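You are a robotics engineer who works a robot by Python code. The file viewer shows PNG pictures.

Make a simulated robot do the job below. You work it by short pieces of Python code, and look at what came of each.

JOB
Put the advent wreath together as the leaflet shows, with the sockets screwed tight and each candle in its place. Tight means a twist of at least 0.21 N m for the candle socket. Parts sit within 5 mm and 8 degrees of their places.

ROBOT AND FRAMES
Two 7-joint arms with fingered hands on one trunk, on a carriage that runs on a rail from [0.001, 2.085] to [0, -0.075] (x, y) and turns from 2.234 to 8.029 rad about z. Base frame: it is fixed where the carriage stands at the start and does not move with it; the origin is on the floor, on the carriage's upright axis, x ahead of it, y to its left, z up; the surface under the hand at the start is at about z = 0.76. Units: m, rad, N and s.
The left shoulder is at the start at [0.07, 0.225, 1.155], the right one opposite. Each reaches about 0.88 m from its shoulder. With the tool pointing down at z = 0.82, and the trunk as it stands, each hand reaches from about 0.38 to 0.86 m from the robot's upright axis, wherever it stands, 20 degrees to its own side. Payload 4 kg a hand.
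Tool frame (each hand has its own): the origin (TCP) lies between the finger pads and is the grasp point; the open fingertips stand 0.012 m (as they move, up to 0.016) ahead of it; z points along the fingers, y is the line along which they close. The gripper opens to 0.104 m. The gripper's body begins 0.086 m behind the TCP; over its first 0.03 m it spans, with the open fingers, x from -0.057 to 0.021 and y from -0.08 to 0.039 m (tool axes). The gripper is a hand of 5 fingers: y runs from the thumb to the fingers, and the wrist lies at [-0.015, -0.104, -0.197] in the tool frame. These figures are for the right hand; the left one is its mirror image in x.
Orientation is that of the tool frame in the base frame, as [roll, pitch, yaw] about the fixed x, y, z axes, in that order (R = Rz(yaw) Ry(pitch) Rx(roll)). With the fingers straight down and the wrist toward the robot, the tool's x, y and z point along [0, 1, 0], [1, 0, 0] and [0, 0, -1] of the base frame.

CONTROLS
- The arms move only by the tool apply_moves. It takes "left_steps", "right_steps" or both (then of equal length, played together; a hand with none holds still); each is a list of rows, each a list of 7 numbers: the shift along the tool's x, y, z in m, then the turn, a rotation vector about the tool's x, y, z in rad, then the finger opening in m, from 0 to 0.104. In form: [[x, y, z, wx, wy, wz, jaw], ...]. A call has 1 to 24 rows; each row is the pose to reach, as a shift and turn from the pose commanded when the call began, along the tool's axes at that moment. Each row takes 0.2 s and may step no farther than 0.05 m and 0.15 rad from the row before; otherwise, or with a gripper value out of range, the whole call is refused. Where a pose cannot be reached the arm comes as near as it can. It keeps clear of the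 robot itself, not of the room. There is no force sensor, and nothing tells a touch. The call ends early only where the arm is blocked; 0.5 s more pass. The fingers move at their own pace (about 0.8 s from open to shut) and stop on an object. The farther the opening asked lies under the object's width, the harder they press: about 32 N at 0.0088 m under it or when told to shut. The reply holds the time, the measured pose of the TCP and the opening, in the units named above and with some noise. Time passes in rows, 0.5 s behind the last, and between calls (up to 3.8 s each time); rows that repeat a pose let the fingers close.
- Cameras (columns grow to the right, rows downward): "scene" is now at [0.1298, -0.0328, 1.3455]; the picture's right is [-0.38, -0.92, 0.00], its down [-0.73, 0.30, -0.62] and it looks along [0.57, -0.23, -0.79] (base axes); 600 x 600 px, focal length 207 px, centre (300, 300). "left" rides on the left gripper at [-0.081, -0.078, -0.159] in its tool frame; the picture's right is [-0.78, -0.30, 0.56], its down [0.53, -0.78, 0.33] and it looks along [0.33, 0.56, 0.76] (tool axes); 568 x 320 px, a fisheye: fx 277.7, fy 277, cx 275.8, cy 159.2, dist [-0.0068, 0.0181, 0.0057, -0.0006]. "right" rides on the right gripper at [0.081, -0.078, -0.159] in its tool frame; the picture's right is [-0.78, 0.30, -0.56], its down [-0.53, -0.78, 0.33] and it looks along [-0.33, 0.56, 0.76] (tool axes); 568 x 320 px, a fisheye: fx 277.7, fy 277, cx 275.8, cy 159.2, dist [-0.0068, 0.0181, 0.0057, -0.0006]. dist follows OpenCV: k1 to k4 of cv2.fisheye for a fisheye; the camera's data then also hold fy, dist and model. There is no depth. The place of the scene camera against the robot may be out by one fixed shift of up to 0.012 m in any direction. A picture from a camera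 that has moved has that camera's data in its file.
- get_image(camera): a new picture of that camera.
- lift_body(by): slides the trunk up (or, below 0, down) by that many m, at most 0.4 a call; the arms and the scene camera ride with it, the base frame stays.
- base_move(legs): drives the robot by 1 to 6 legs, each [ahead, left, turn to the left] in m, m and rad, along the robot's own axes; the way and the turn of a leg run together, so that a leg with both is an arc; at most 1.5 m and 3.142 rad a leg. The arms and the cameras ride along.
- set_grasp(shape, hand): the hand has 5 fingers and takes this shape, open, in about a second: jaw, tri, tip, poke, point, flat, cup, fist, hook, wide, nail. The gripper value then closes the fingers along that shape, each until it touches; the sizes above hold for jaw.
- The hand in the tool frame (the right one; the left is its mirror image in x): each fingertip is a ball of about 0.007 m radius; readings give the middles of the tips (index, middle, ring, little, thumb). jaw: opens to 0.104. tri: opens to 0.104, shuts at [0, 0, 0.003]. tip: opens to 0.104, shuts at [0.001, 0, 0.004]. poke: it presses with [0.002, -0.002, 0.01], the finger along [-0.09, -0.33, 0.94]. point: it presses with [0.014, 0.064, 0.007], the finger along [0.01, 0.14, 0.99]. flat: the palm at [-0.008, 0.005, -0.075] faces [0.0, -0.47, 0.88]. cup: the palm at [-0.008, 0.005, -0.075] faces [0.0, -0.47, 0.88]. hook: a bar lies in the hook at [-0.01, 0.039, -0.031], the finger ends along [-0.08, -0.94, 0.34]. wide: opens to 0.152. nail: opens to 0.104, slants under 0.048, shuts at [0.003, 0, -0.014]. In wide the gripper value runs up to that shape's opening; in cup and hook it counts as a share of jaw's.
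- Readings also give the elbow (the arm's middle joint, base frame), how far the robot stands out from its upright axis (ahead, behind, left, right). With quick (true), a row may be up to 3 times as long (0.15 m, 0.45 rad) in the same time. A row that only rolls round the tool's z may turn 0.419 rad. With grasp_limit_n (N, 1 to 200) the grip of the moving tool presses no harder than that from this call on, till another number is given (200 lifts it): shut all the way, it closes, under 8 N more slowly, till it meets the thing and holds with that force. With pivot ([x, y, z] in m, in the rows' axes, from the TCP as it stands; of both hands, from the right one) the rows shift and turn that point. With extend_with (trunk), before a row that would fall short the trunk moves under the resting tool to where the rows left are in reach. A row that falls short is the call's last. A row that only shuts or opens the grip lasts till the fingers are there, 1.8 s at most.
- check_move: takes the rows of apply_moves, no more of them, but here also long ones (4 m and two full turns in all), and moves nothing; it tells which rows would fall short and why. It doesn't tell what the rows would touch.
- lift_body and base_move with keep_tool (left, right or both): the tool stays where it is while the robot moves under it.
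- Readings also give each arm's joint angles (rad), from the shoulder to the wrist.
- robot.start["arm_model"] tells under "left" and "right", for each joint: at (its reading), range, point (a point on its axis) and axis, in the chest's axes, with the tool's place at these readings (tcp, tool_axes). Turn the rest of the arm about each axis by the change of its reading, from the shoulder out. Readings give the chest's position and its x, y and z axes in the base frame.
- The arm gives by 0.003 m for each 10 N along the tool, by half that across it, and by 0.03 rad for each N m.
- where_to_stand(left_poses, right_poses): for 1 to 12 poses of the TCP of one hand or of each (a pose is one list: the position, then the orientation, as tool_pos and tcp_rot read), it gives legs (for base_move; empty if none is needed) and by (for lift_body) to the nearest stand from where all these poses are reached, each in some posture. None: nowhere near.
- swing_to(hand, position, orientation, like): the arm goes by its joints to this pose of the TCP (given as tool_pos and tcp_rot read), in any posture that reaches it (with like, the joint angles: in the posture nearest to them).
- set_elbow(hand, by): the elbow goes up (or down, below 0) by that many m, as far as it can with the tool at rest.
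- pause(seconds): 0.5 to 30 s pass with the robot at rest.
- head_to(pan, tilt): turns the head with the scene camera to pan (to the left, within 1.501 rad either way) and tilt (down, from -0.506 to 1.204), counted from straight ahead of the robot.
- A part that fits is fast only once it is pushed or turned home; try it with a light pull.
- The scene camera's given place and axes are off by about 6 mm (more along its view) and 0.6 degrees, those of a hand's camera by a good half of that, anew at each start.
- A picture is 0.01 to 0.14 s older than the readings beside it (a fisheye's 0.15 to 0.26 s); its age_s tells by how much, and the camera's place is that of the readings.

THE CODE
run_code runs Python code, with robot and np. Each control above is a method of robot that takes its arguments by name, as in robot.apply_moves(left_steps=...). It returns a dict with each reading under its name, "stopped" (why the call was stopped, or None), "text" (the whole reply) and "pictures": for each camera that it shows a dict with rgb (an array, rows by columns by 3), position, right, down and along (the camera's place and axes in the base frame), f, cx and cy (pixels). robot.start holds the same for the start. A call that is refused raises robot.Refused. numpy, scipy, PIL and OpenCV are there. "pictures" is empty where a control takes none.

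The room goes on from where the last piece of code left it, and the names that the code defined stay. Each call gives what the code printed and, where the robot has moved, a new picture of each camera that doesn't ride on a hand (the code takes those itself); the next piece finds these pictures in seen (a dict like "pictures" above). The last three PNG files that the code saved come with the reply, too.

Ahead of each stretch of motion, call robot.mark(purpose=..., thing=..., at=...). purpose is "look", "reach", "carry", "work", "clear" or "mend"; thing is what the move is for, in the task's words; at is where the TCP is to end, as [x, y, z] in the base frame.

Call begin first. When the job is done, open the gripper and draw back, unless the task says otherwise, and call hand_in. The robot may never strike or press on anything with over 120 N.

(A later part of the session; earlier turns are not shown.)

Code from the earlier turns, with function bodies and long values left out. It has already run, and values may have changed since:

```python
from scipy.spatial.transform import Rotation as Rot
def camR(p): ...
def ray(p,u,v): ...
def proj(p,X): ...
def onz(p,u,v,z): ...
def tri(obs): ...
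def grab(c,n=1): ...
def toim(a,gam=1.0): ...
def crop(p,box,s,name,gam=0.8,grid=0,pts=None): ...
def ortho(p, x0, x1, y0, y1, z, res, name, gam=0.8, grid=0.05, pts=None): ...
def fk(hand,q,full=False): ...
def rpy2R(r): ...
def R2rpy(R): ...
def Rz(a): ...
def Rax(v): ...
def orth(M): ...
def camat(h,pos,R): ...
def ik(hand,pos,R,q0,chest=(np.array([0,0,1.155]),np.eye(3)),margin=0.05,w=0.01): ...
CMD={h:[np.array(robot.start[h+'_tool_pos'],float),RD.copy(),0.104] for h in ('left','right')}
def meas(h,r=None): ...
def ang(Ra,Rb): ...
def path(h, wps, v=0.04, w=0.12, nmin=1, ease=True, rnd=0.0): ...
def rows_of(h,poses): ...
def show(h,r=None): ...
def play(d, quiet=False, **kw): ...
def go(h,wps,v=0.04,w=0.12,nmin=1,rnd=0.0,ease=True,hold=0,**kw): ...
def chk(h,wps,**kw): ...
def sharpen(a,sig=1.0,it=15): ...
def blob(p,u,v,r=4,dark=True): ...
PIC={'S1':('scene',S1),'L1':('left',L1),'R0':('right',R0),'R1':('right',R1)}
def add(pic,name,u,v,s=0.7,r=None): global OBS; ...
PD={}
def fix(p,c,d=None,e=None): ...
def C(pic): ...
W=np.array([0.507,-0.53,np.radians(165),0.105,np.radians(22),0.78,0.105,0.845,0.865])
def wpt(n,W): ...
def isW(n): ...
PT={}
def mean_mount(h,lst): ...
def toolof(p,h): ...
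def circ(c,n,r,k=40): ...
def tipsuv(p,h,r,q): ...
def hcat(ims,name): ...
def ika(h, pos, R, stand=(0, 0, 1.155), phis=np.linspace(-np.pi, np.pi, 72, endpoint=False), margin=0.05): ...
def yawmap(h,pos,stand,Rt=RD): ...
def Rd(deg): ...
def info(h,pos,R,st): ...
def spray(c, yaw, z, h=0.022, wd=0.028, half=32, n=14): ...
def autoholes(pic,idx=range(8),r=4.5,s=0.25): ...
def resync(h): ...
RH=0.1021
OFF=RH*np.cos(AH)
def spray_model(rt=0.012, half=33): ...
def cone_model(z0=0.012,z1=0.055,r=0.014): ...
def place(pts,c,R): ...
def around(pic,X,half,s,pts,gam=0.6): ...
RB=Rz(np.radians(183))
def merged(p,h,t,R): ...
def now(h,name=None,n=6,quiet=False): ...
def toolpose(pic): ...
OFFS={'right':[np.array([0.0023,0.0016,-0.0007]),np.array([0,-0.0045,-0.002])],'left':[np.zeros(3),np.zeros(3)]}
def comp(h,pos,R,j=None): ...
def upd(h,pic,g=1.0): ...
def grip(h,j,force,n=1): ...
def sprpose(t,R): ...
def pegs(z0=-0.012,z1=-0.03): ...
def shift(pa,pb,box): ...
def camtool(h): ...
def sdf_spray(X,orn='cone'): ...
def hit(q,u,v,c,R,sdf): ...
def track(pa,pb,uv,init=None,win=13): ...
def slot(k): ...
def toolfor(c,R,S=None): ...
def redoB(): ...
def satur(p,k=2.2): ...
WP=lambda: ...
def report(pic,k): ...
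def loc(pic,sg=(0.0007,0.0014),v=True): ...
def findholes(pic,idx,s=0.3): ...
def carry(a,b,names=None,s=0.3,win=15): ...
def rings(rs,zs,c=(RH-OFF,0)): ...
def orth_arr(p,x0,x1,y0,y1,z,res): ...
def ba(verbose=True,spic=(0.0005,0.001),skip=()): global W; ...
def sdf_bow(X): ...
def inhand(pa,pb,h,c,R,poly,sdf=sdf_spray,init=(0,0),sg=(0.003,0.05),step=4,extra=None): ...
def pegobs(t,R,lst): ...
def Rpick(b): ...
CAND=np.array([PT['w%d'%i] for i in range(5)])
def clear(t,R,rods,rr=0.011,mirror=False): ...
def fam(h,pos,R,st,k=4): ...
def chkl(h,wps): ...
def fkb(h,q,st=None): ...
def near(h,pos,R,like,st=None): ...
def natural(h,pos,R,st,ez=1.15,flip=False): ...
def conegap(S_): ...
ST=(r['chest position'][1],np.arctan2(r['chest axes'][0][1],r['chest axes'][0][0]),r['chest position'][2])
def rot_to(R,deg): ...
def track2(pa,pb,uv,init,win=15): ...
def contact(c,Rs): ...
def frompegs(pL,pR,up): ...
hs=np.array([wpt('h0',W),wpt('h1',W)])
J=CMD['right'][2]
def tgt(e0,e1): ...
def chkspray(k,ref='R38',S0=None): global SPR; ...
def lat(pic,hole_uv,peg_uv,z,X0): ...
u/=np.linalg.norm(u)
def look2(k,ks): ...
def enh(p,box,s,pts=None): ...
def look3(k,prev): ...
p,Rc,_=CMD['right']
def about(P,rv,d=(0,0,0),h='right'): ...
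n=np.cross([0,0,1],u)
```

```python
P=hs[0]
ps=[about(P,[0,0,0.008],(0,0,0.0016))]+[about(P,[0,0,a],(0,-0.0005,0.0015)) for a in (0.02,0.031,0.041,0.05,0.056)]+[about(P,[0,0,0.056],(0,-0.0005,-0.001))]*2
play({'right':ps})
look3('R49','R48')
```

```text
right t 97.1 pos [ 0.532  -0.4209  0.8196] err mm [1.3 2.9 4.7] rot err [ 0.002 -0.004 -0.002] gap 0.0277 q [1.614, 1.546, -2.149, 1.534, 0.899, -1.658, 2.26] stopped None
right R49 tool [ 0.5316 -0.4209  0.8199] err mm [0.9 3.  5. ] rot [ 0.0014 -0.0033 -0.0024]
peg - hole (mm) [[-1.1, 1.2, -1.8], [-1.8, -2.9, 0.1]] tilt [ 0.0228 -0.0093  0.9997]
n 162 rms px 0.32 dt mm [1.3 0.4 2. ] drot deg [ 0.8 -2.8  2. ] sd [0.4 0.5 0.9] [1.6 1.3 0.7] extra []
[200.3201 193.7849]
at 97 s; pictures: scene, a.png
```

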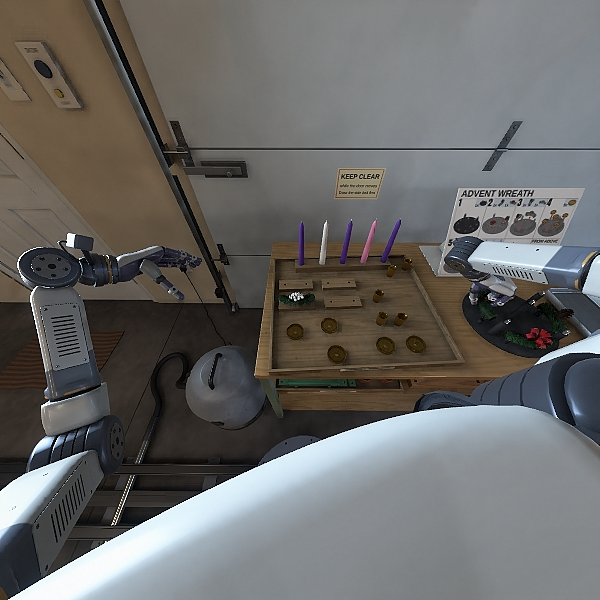

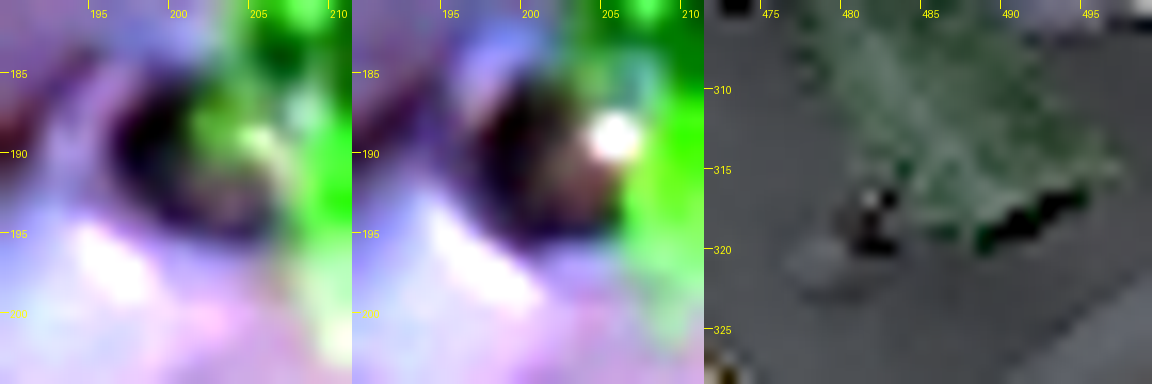

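```python
ps=[about(P,[0,0,0.006],(0,0,0.0026))]+[about(P,[0,0,a],(0,-0.0002,0.0025)) for a in (0.016,0.026,0.035,0.043)]+[about(P,[0,0,0.043],(0,-0.0002,0.0))]*2
play({'right':ps})
look3('R50','R49')
```

```text
right t 98.7 pos [ 0.5309 -0.4241  0.8166] err mm [0.7 1.4 1.7] rot err [ 0.003 -0.003 -0.006] gap 0.0271 q [1.609, 1.569, -2.145, 1.56, 0.866, -1.637, 2.241] stopped None
right R50 tool [ 0.5301 -0.4241  0.8168] err mm [-0.1  1.4  2. ] rot [ 0.0038 -0.0029 -0.0063]
peg - hole (mm) [[-2.2, -0.7, -4.9], [-3.3, -7.8, -3.0]] tilt [ 0.0235 -0.0107  0.9997]
n 180 rms px 0.24 dt mm [ 1.  -0.6  0.5] drot deg [ 1.6 -0.8  0.7] sd [0.4 0.4 0.7] [1.3 1.  0.5] extra []
[199.861  195.1028]
at 99 s; pictures: scene, a.png
```

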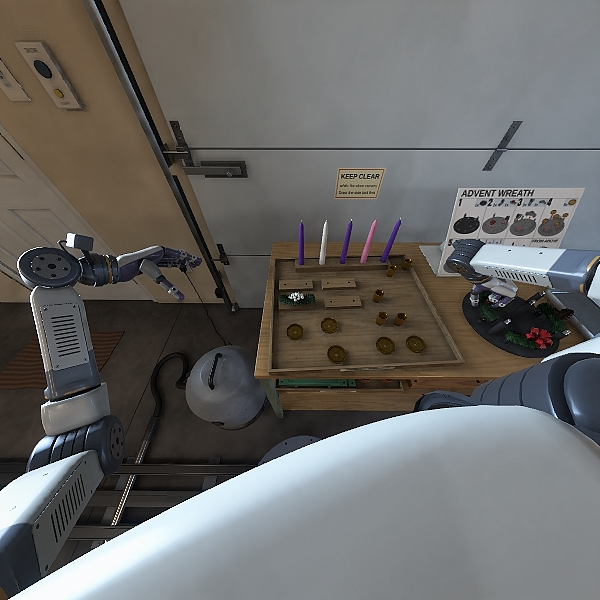

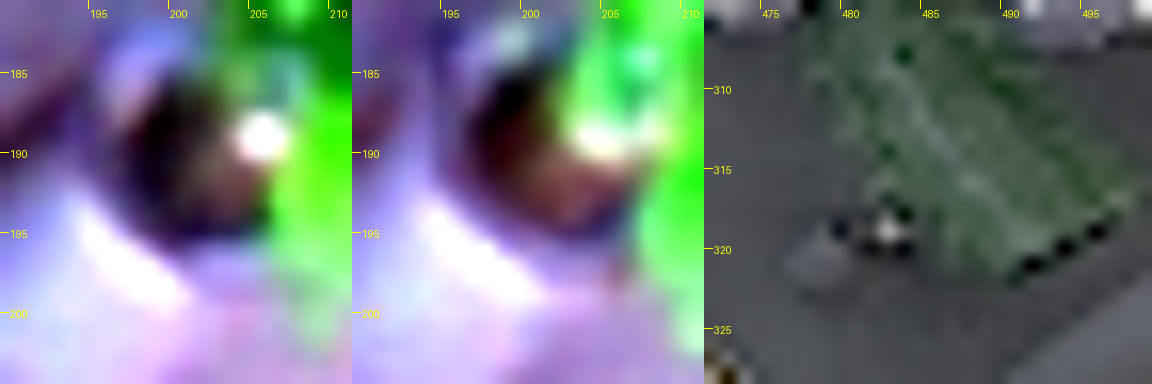

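```python
robot.mark(purpose='work',thing='left cone spray',at=[0.530,-0.423,0.808])
Pm=hs.mean(0)
ps=[about(Pm,np.array([0,0,-0.01])*f-0.012*f*n,(0.0004*f,0.0008*f,-0.0145*f)) for f in (0.25,0.5,0.75,1,1)]
play({'right':ps})
look3('R51','R50')
hcat([crop(PIC['R51'][1],(160,110,300,260),5,None,gam=0.5,grid=20),crop(PIC['S17'][1],(455,280,575,365),8,None,gam=0.55,grid=10)],'b.png')
```

```text
right t 99.8 pos [ 0.5302 -0.4228  0.8092] err mm [-0.   1.8  8.8] rot err [-0.015 -0.002  0.002] gap 0.0278 q [1.581, 1.545, -2.161, 1.546, 0.866, -1.614, 2.288] stopped None
right R51 tool [ 0.5302 -0.4219  0.8096] err mm [-0.1  2.7  9.2] rot [-0.0138 -0.0031  0.0009]
peg - hole (mm) [[-1.7, 0.6, -11.5], [-2.9, -6.2, -10.7]] tilt [0.0116 0.0098 0.9999]
n 174 rms px 0.23 dt mm [ 0.8 -0.1  0.3] drot deg [ 0.1 -0.3  0.8] sd [0.4 0.4 0.7] [1.3 1.  0.6] extra []
[200.6678 193.5568]
at 100 s; pictures: scene, a.png, b.png
```

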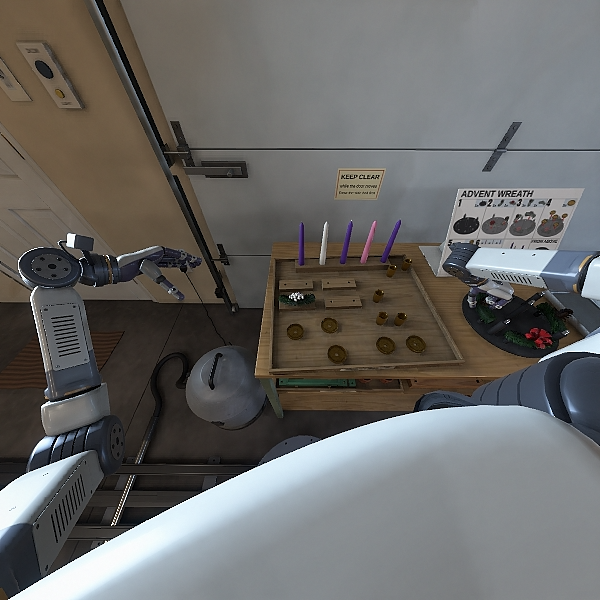

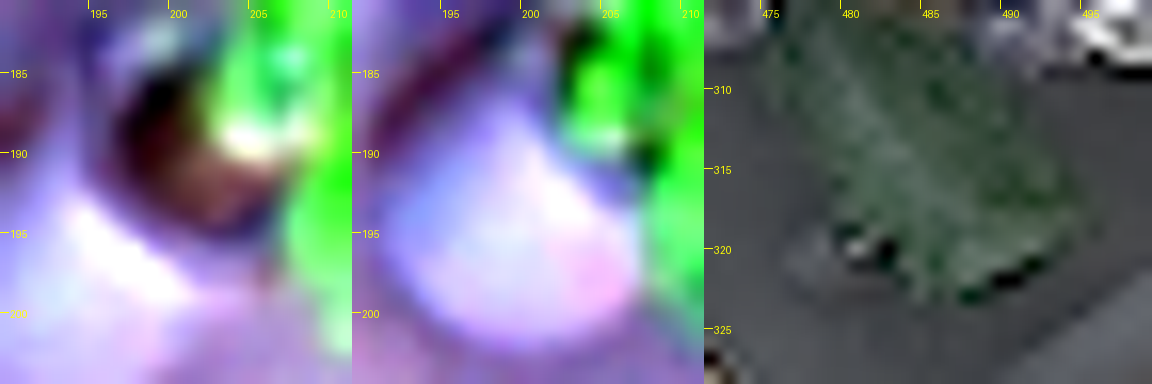

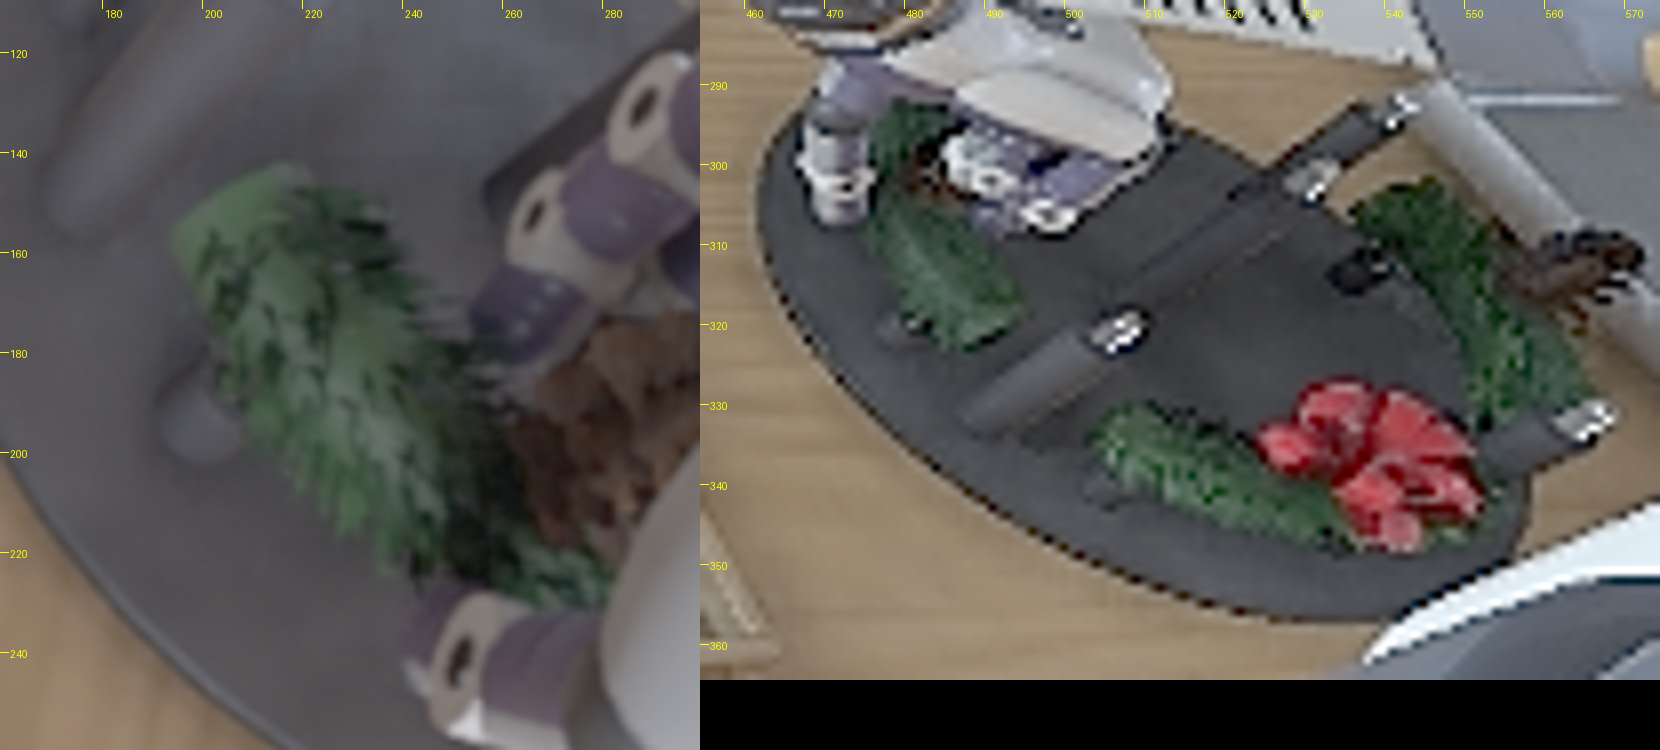

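```python
p0,R0,_=CMD['right']; yaw0=np.degrees(np.arctan2(R0[1,1],R0[0,1])); print(yaw0,R0)
cB=np.array([0.5540,0.1712,0.8005]); gB=cB+RB@[RH-OFF,0,0]; print(gB)
up=p0+[0,0,0.085]
wps=[(up,R0,0.055),([0.53,-0.30,0.93],Rd(-50),0.06),([0.53,-0.15,0.93],Rd(25),0.06),([0.53,0.0,0.92],Rd(100),0.06),([0.54,0.12,0.90],Rd(160),0.06),(gB+[0,0,0.06],Rd(183),0.06),(gB,Rd(183),0.055)]
r=chkl('right',wps); print(r['text'])
for w_ in wps:
    print(w_[0],natural('right',np.array(w_[0]),w_[1],ST).round(2),min(clear(np.array(w_[0]),w_[1],CAND)))
```

```text
-98.46626805862293 [[ 0.9832 -0.1422 -0.1142]
 [-0.1665 -0.9554 -0.2438]
 [-0.0744  0.2587 -0.9631]]
[0.5466 0.1708 0.8005]
right hand would fall short: row 4, 5, 6, 7 (row 4: joint 2, 7 at its end (1 is at the shoulder); short by 0.076 m and 2.496 rad; another posture of the arm reaches the last pose; with extend_with the robot looks for a place from which the rows are in reach)
right hand would fall short: row 4, 5, 6, 7 (row 4: joint 2, 7 at its end (1 is at the shoulder); short by 0.076 m and 2.496 rad; another posture of the arm reaches the last pose; with extend_with the robot looks for a place from which the rows are in reach)
right fingertips at the last pose, as now bent (base frame): [[0.526, 0.162, 0.798], [0.527, 0.18, 0.798], [0.551, 0.198, 0.867], [0.551, 0.21, 0.873], [0.573, 0.174, 0.799]]
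[ 0.5302 -0.4246  0.8854] [-1.44  1.47  1.14  1.65  0.79 -1.81  2.09] (147, 0)
[0.53, -0.3, 0.93] [-1.59  1.2   1.49  2.12  0.88 -1.42  1.52] (204, 0)
[0.53, -0.15, 0.93] [-1.52  1.21  1.43  2.19  1.34 -0.88  0.27] (159, 13)
[0.53, 0.0, 0.92] [ 1.43  1.42 -1.53  1.88  2.07 -1.11 -1.05] (151, 10)
[0.54, 0.12, 0.9] [ 1.54  0.8  -1.7   1.46  2.2  -1.56 -1.81] (98, 3)
[0.5466 0.1708 0.8605] [ 1.58  0.51 -1.9   1.23  2.23 -1.63 -2.19] (64, 3)
[0.5466 0.1708 0.8005] [ 1.57  0.43 -2.13  1.15  2.35 -1.48 -2.32] (35, 3)
at 100 s; pictures: scene
```

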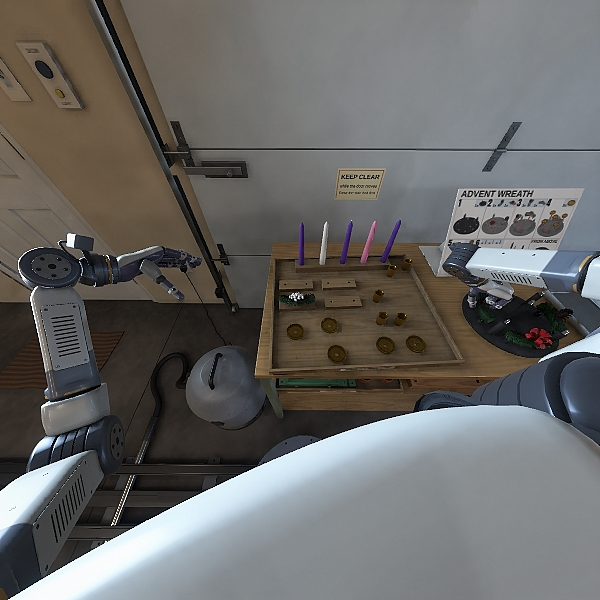

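```python
r=chk('right',wps[:-1],v=0.04,w=0.14)
for k in (3,4):
    print(k); fam('right',np.array(wps[k-1][0]),wps[k-1][1],ST,k=3)
```

```text
right hand would fall short: row 17, 18, 19, 20, 21, 22, 23, 24 (row 17: joint 3, 7 at its end (1 is at the shoulder); short by 0.015 m and 2.793 rad; another posture of the arm reaches the last pose; with extend_with the robot looks for a place from which the rows are in reach)
right fingertips at the last pose, as now bent (base frame): [[0.526, 0.162, 0.858], [0.527, 0.18, 0.858], [0.551, 0.198, 0.927], [0.551, 0.21, 0.933], [0.573, 0.174, 0.859]]
3
   [ 2.52  0.29  2.28  2.19 -1.37 -0.78 -2.49] elbow [ 0.37 -0.07  1.41] m 0.29
   [ 2.7   0.45  2.35  2.19 -1.42 -0.54 -2.56] elbow [ 0.34 -0.14  1.42] m 0.22
   [ 2.88  0.61  2.39  2.19 -1.47 -0.31 -2.63] elbow [ 0.3  -0.2   1.42] m 0.08
   [-0.69  1.05  0.9   2.19  1.23 -1.26  0.14] elbow [ 0.18 -0.36  1.03] m 0.32
   [-0.4   0.9   0.78  2.19  1.14 -1.48  0.05] elbow [ 0.19 -0.32  0.97] m 0.32
   [-0.17  0.73  0.75  2.19  1.03 -1.69 -0.07] elbow [ 0.21 -0.27  0.91] m 0.32
   [ 1.42 -0.16  1.56  2.19 -0.85 -1.93 -1.95] elbow [0.45 0.11 1.11] m 0.08
   [ 1.65 -0.14  1.73  2.19 -1.   -1.74 -2.1 ] elbow [0.45 0.11 1.18] m 0.26
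   [ 1.87 -0.09  1.89  2.19 -1.11 -1.53 -2.22] elbow [0.45 0.09 1.25] m 0.31
   [ 2.08 -0.    2.03  2.19 -1.2  -1.31 -2.32] elbow [0.43 0.05 1.31] m 0.32
   [ 2.28  0.11  2.15  2.19 -1.28 -1.09 -2.4 ] elbow [0.41 0.   1.37] m 0.32
   [ 2.46  0.24  2.25  2.19 -1.35 -0.86 -2.47] elbow [ 0.38 -0.05  1.4 ] m 0.31
   [2.64 0.39 2.33 2.19 1.73 0.62 0.6 ] elbow [ 0.35 -0.12  1.42] m 0.24
   [2.82 0.55 2.38 2.19 1.69 0.39 0.53] elbow [ 0.31 -0.18  1.42] m 0.15
   [ 1.42 -0.16  1.56  2.19  2.29  1.93  1.19] elbow [0.45 0.11 1.11] m 0.08
   [ 1.65 -0.14  1.73  2.19  2.15  1.74  1.04] elbow [0.45 0.11 1.18] m 0.26
   [ 1.87 -0.09  1.89  2.19  2.03  1.53  0.92] elbow [0.45 0.09 1.25] m 0.31
   [ 2.08 -0.    2.03  2.19  1.94  1.31  0.82] elbow [0.43 0.05 1.31] m 0.32
   [2.28 0.11 2.15 2.19 1.86 1.09 0.74] elbow [0.41 0.   1.37] m 0.32
   [2.46 0.24 2.25 2.19 1.79 0.86 0.67] elbow [ 0.38 -0.05  1.4 ] m 0.31
   [-0.06  2.37 -0.75  2.19 -1.41 -0.07 -2.8 ] elbow [ 0.27 -0.26  1.39] m 0.2
   [ 0.18  2.21 -0.8   2.19  1.47 -0.17  0.49] elbow [ 0.23 -0.31  1.35] m 0.32
   [ 0.51  2.06 -0.95  2.19  1.45 -0.41  0.4 ] elbow [ 0.21 -0.35  1.29] m 0.32
   [ 0.99  1.95 -1.25  2.19  1.4  -0.64  0.33] elbow [ 0.19 -0.38  1.22] m 0.32
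   [ 1.62  1.93 -1.71  2.19  1.34 -0.88  0.27] elbow [ 0.17 -0.38  1.15] m 0.32
   [ 2.18  2.01 -2.09  2.19  1.28 -1.11  0.19] elbow [ 0.17 -0.37  1.08] m 0.32
   [ 2.56  2.14 -2.29  2.19  1.2  -1.33  0.11] elbow [ 0.18 -0.35  1.01] m 0.27
   [ 2.83  2.3  -2.38  2.19  1.1  -1.55  0.01] elbow [ 0.2  -0.31  0.95] m 0.14
   [-0.13  2.42 -0.75  2.19  1.67  0.15  0.44] elbow [ 0.28 -0.24  1.4 ] m 0.14
   [ 0.1   2.26 -0.78  2.19 -1.71  0.09 -2.58] elbow [ 0.24 -0.3   1.36] m 0.31
   [ 0.39  2.11 -0.88  2.19 -1.68  0.33 -2.71] elbow [ 0.21 -0.34  1.31] m 0.29
   [ 0.81  1.98 -1.13  2.19 -1.72  0.56 -2.79] elbow [ 0.19 -0.37  1.25] m 0.22
   [ 1.4   1.93 -1.55  2.19 -1.78  0.8  -2.85] elbow [ 0.18 -0.38  1.17] m 0.15
   [ 2.01  1.97 -1.98  2.19 -1.84  1.03 -2.92] elbow [ 0.17 -0.38  1.1 ] m 0.08
4
   [ 2.1   1.37 -2.29  1.88  2.2  -1.   -1.13] elbow [ 0.34 -0.32  1.19] m 0.27
   [ 0.95  1.39 -1.    1.88  2.   -1.19 -1.01] elbow [ 0.33 -0.33  1.12] m 0.63
   [ 0.45  1.23 -0.35  1.88  1.83 -1.39 -0.94] elbow [ 0.33 -0.31  1.06] m 0.62
   [ 0.35  1.02 -0.09  1.88  1.68 -1.61 -0.9 ] elbow [ 0.33 -0.28  1.  ] m 0.4
   [ 0.35  0.82  0.07  1.88  1.53 -1.82 -0.89] elbow [ 0.33 -0.24  0.95] m 0.18
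   [ 1.84 -0.32  1.99  1.88 -1.55 -1.8  -2.87] elbow [0.41 0.16 1.24] m 0.09
   [ 2.02 -0.21  2.2   1.88 -1.69 -1.59 -2.86] elbow [0.41 0.12 1.29] m 0.15
   [ 2.18 -0.08  2.39  1.88 -1.84 -1.37 -2.81] elbow [0.41 0.07 1.34] m 0.18
   [ 2.1   1.37 -2.29  1.88 -0.94  1.    2.01] elbow [ 0.34 -0.32  1.19] m 0.27
   [ 0.95  1.39 -1.    1.88 -1.15  1.19  2.13] elbow [ 0.33 -0.33  1.12] m 0.63
   [ 0.45  1.23 -0.35  1.88 -1.31  1.39  2.21] elbow [ 0.33 -0.31  1.06] m 0.62
   [ 0.35  1.02 -0.09  1.88 -1.46  1.61  2.24] elbow [ 0.33 -0.28  1.  ] m 0.4
   [ 0.35  0.82  0.07  1.88 -1.61  1.82  2.25] elbow [ 0.33 -0.24  0.95] m 0.18
   [ 1.84 -0.32  1.99  1.88  1.59  1.8   0.27] elbow [0.41 0.16 1.24] m 0.09
   [ 2.02 -0.21  2.2   1.88  1.45  1.59  0.29] elbow [0.41 0.12 1.29] m 0.19
   [ 2.18 -0.08  2.39  1.88  1.3   1.37  0.33] elbow [0.41 0.07 1.34] m 0.18
   [-0.56  2.15  0.07  1.88  2.8  -0.73 -1.59] elbow [ 0.36 -0.26  1.3 ] m 0.07
   [-0.64  1.94  0.3   1.88  2.46 -0.84 -1.32] elbow [ 0.35 -0.3   1.25] m 0.4
   [-1.04  1.77  0.85  1.88  2.2  -1.   -1.13] elbow [ 0.34 -0.32  1.19] m 0.11
   [-0.56  2.35 -0.09  1.88  0.05  0.7   1.22] elbow [ 0.37 -0.22  1.35] m 0.21
   [-0.56  2.15  0.07  1.88 -0.35  0.73  1.55] elbow [ 0.36 -0.26  1.3 ] m 0.42
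   [-0.64  1.94  0.3   1.88 -0.68  0.84  1.82] elbow [ 0.35 -0.3   1.25] m 0.51
   [-1.04  1.77  0.85  1.88 -0.94  1.    2.01] elbow [ 0.34 -0.32  1.19] m 0.11
at 100 s; pictures: scene
```

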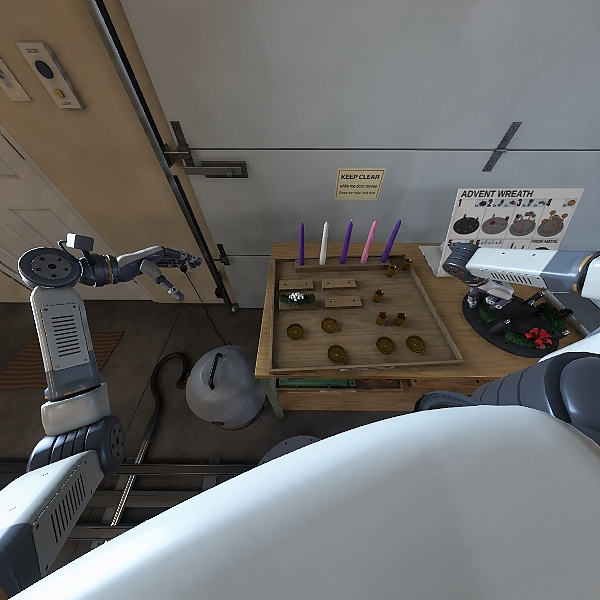

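```python
def rows_of(h,poses):
    p0,R0_,_=CMD[h]; out=[]; prev=np.zeros(3)
    for p,R,j in poses:
        rv=Rot.from_matrix(R0_.T@R).as_rotvec(); a=np.linalg.norm(rv)
        if a>1e-6:
            c=[rv+rv/a*2*np.pi*k for k in (-2,-1,0,1)]; rv=min(c,key=lambda x:np.linalg.norm(x-prev))
        prev=rv; out.append([*map(float,R0_.T@(p-p0)),*map(float,rv),float(j)])
    return out
r=chk('right',wps,v=0.04,w=0.14)
```

```text
every row is in reach
right fingertips at the last pose, as now bent (base frame): [[0.526, 0.162, 0.798], [0.527, 0.18, 0.798], [0.551, 0.198, 0.867], [0.551, 0.21, 0.873], [0.573, 0.174, 0.799]]
at 100 s; pictures: scene
```

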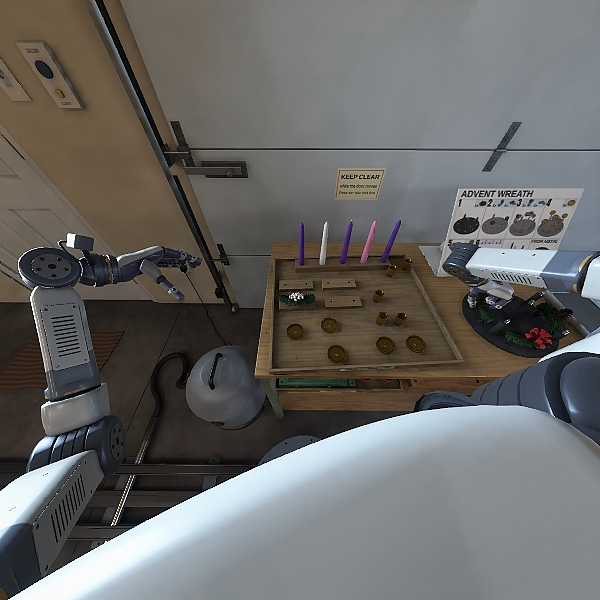

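```python
robot.mark(purpose='clear',thing='left cone spray',at=[0.53,-0.425,0.885])
pr=p0+[0,0,0.007]
play({'right':[(pr,R0,0.054)]})
ps=path('right',[(up,R0,0.055)],v=0.025,ease=False)
play({'right':ps},quiet=True)
robot.mark(purpose='reach',thing='berry spray',at=list(map(float,gB)))
ps=path('right',wps[1:-1],v=0.04,w=0.145,rnd=1.0); print(len(ps))
k=len(ps)//2
play({'right':ps[:k]}); now('right','R52',n=8); PIC['S18']=('scene',grab('scene',16))
play({'right':ps[k:]+[ps[-1]]}); now('right','R53',n=8); now('left','L12',n=8); PIC['S19']=('scene',grab('scene',16))
hcat([crop(PIC[k][1],(0,0,568,320),1,None) for k in ['R52','R53','L12']],'a.png')
crop(PIC['S19'][1],(455,280,575,365),8,'b.png',gam=0.55,grid=10)
```

```text
right t 100.6 pos [ 0.5302 -0.4227  0.8091] err mm [-0.   1.9  1.7] rot err [-0.001 -0.001 -0.004] gap 0.0431 q [1.583, 1.552, -2.15, 1.548, 0.874, -1.62, 2.278] stopped None
37
right t 105.9 pos [ 0.5304 -0.123   0.93  ] err mm [0.4 3.4 1.6] rot err [-0.003  0.001 -0.   ] gap 0.0593 q [1.717, 1.874, -1.789, 2.164, 1.461, -0.888, 0.044] stopped None
right R52 tool [ 0.5308 -0.1232  0.9296] err mm [0.8 3.2 1.1] rot [-0.0043  0.0007  0.0002]
right t 110.2 pos [0.5479 0.1732 0.8606] err mm [1.3 2.4 0.1] rot err [-0.001  0.004 -0.002] gap 0.0593 q [1.531, 0.508, -1.817, 1.21, 2.178, -1.67, -2.161] stopped None
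right R53 tool [0.5475 0.1733 0.8613] err mm [1.  2.5 0.8] rot [-0.0013  0.003  -0.0014]
left L12 tool [0.4993 0.4382 0.9584] err mm [-1.7 -0.4 -1.6] rot [-0.     -0.0021  0.0006]
at 110 s; pictures: scene, a.png, b.png
```

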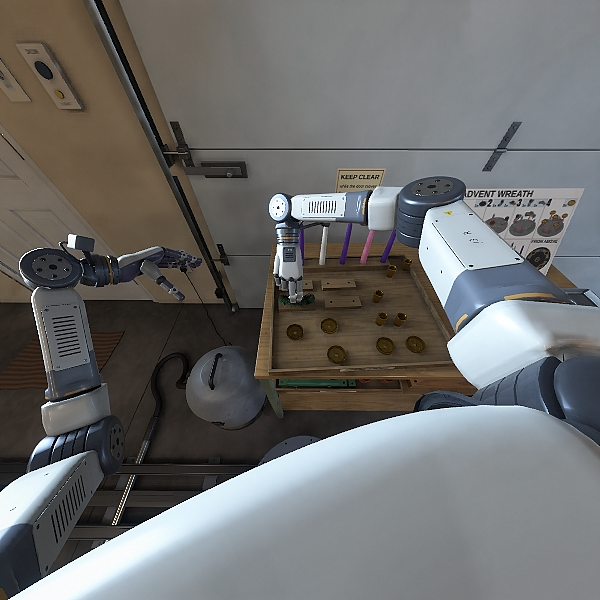

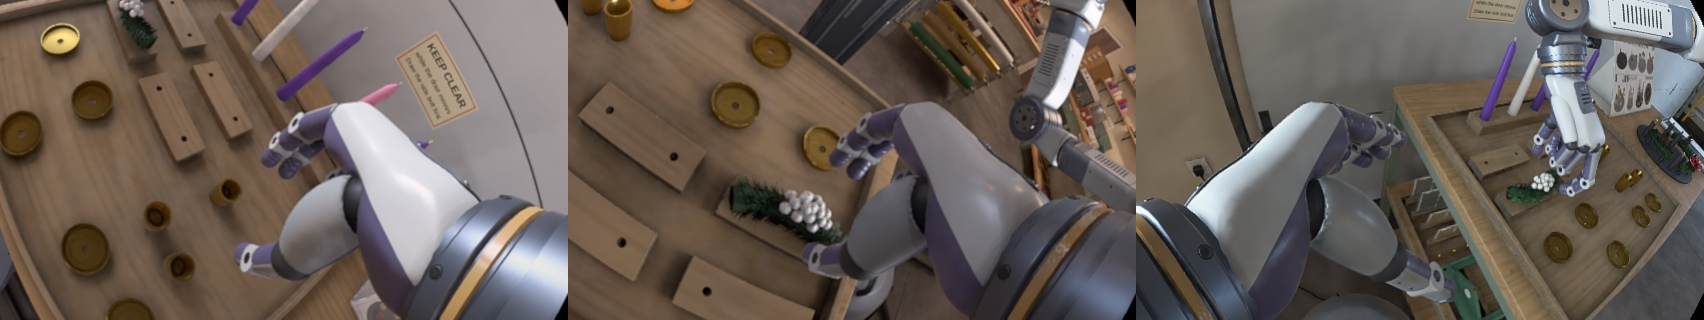

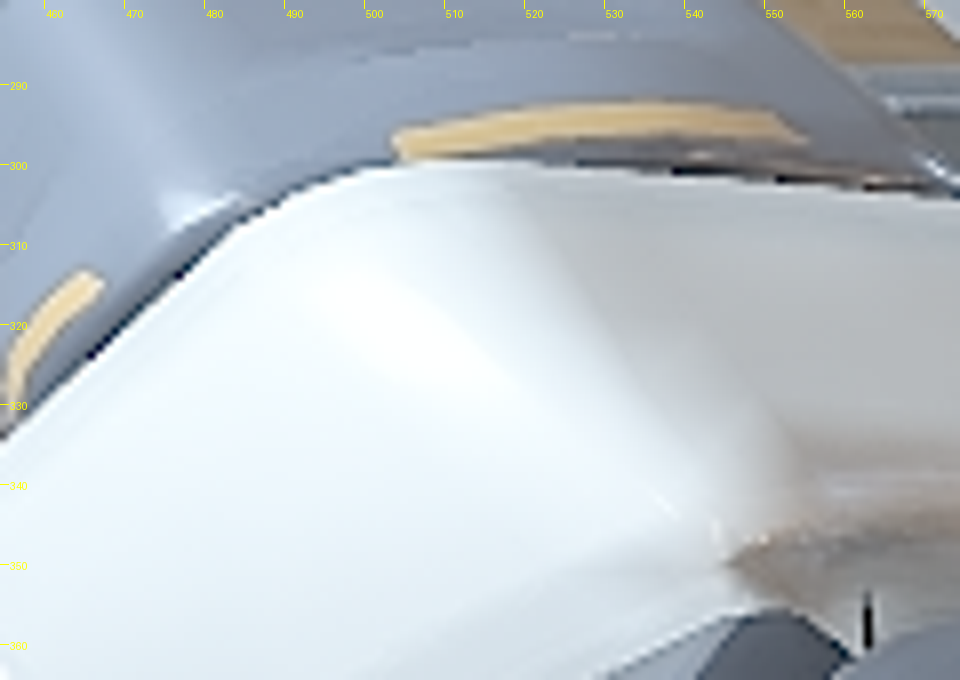

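```python
print({k:v.round(4).tolist() for k,v in PT.items()})
names=list(PT.keys()); X=np.array([PT[n] for n in names])
for k in ['R52','R53']:
    uv=proj(C(k),X); print(k,{n:a.round(1).tolist() for n,a in zip(names,uv) if 0<a[0]<568 and 0<a[1]<320})
crop(PIC['R52'][1],(0,0,380,320),4,'a.png',gam=0.7,grid=20,pts=proj(C('R52'),X))
crop(PIC['R53'][1],(0,0,340,320),4,'b.png',gam=0.7,grid=20,pts=np.r_[proj(C('R53'),X),proj(C('R53'),place(spray_model(),cB,RB))])
crop(PIC['S18'][1],(260,200,580,380),4,'c.png',gam=0.7,grid=20)
```

```text
{'bA0': [0.644, 0.0585, 0.7846], 'bA1': [0.6482, -0.0178, 0.7842], 'kA0': [0.664, 0.0814, 0.785], 'kA1': [0.6716, -0.0391, 0.7842], 'kA2': [0.6285, -0.0415, 0.7828], 'kA3': [0.621, 0.079, 0.7854], 'lf0': [0.8469, -0.365, 1.0269], 'lf1': [0.8484, -0.7847, 1.0272], 'lf2': [0.7018, -0.7862, 0.7687], 'lf3': [0.6992, -0.3667, 0.7656], 's0': [0.7406, -0.251, 0.81], 's1': [0.7022, -0.1824, 0.813], 's2': [0.5814, -0.1047, 0.8114], 'w1': [0.7414, 0.0754, 0.9749], 'w2': [0.7457, -0.0053, 0.9746], 'w4': [0.7535, -0.1641, 0.9742], 'd1': [0.4725, 0.0674, 0.7713], 'd2': [0.3773, 0.0551, 0.773], 'd3': [0.4041, -0.0936, 0.771], 'w0': [0.736, 0.1552, 0.9749], 'w3': [0.7494, -0.0843, 0.9751], 'kB3': [0.5361, 0.075, 0.7839], 'bB0': [0.559, 0.054, 0.7847], 'bB1': [0.5631, -0.0226, 0.7848], 'kB0': [0.5802, 0.0771, 0.7838], 'bC0': [0.6358, 0.2136, 0.7849], 'bC1': [0.6397, 0.1369, 0.7853], 'kC0': [0.656, 0.2368, 0.7849], 'kC3': [0.6133, 0.2338, 0.7831]}
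R52 {'bA0': [215.0, 77.9], 'bA1': [238.5, 122.6], 'kA0': [220.4, 63.9], 'kA1': [257.3, 131.9], 'kA2': [233.9, 141.6], 'kA3': [196.7, 68.2], 'lf0': [517.6, 237.4], 'lf3': [350.1, 307.9], 's0': [357.9, 236.5], 's1': [327.3, 208.4], 's2': [235.9, 192.0], 'w2': [371.5, 34.6], 'w4': [434.1, 148.3], 'd1': [95.8, 101.4], 'd2': [24.0, 130.8], 'd3': [85.9, 249.6], 'w3': [405.1, 89.4], 'kB3': [141.8, 80.7], 'bB0': [162.7, 90.3], 'bB1': [186.6, 141.6], 'kB0': [171.3, 73.9], 'bC0': [177.5, 4.5], 'bC1': [194.3, 37.5]}
R53 {'bA0': [54.3, 241.5], 'kA0': [65.8, 279.8], 'kA3': [89.8, 232.4], 'd1': [167.9, 105.7], 'd2': [204.5, 51.3], 'kB3': [140.2, 150.1], 'bB0': [107.1, 155.3], 'bB1': [42.3, 108.3], 'kB0': [114.2, 190.6], 'bC1': [140.3, 290.4], 'kC3': [247.1, 309.9]}
at 110 s; pictures: a.png, b.png, c.png
```

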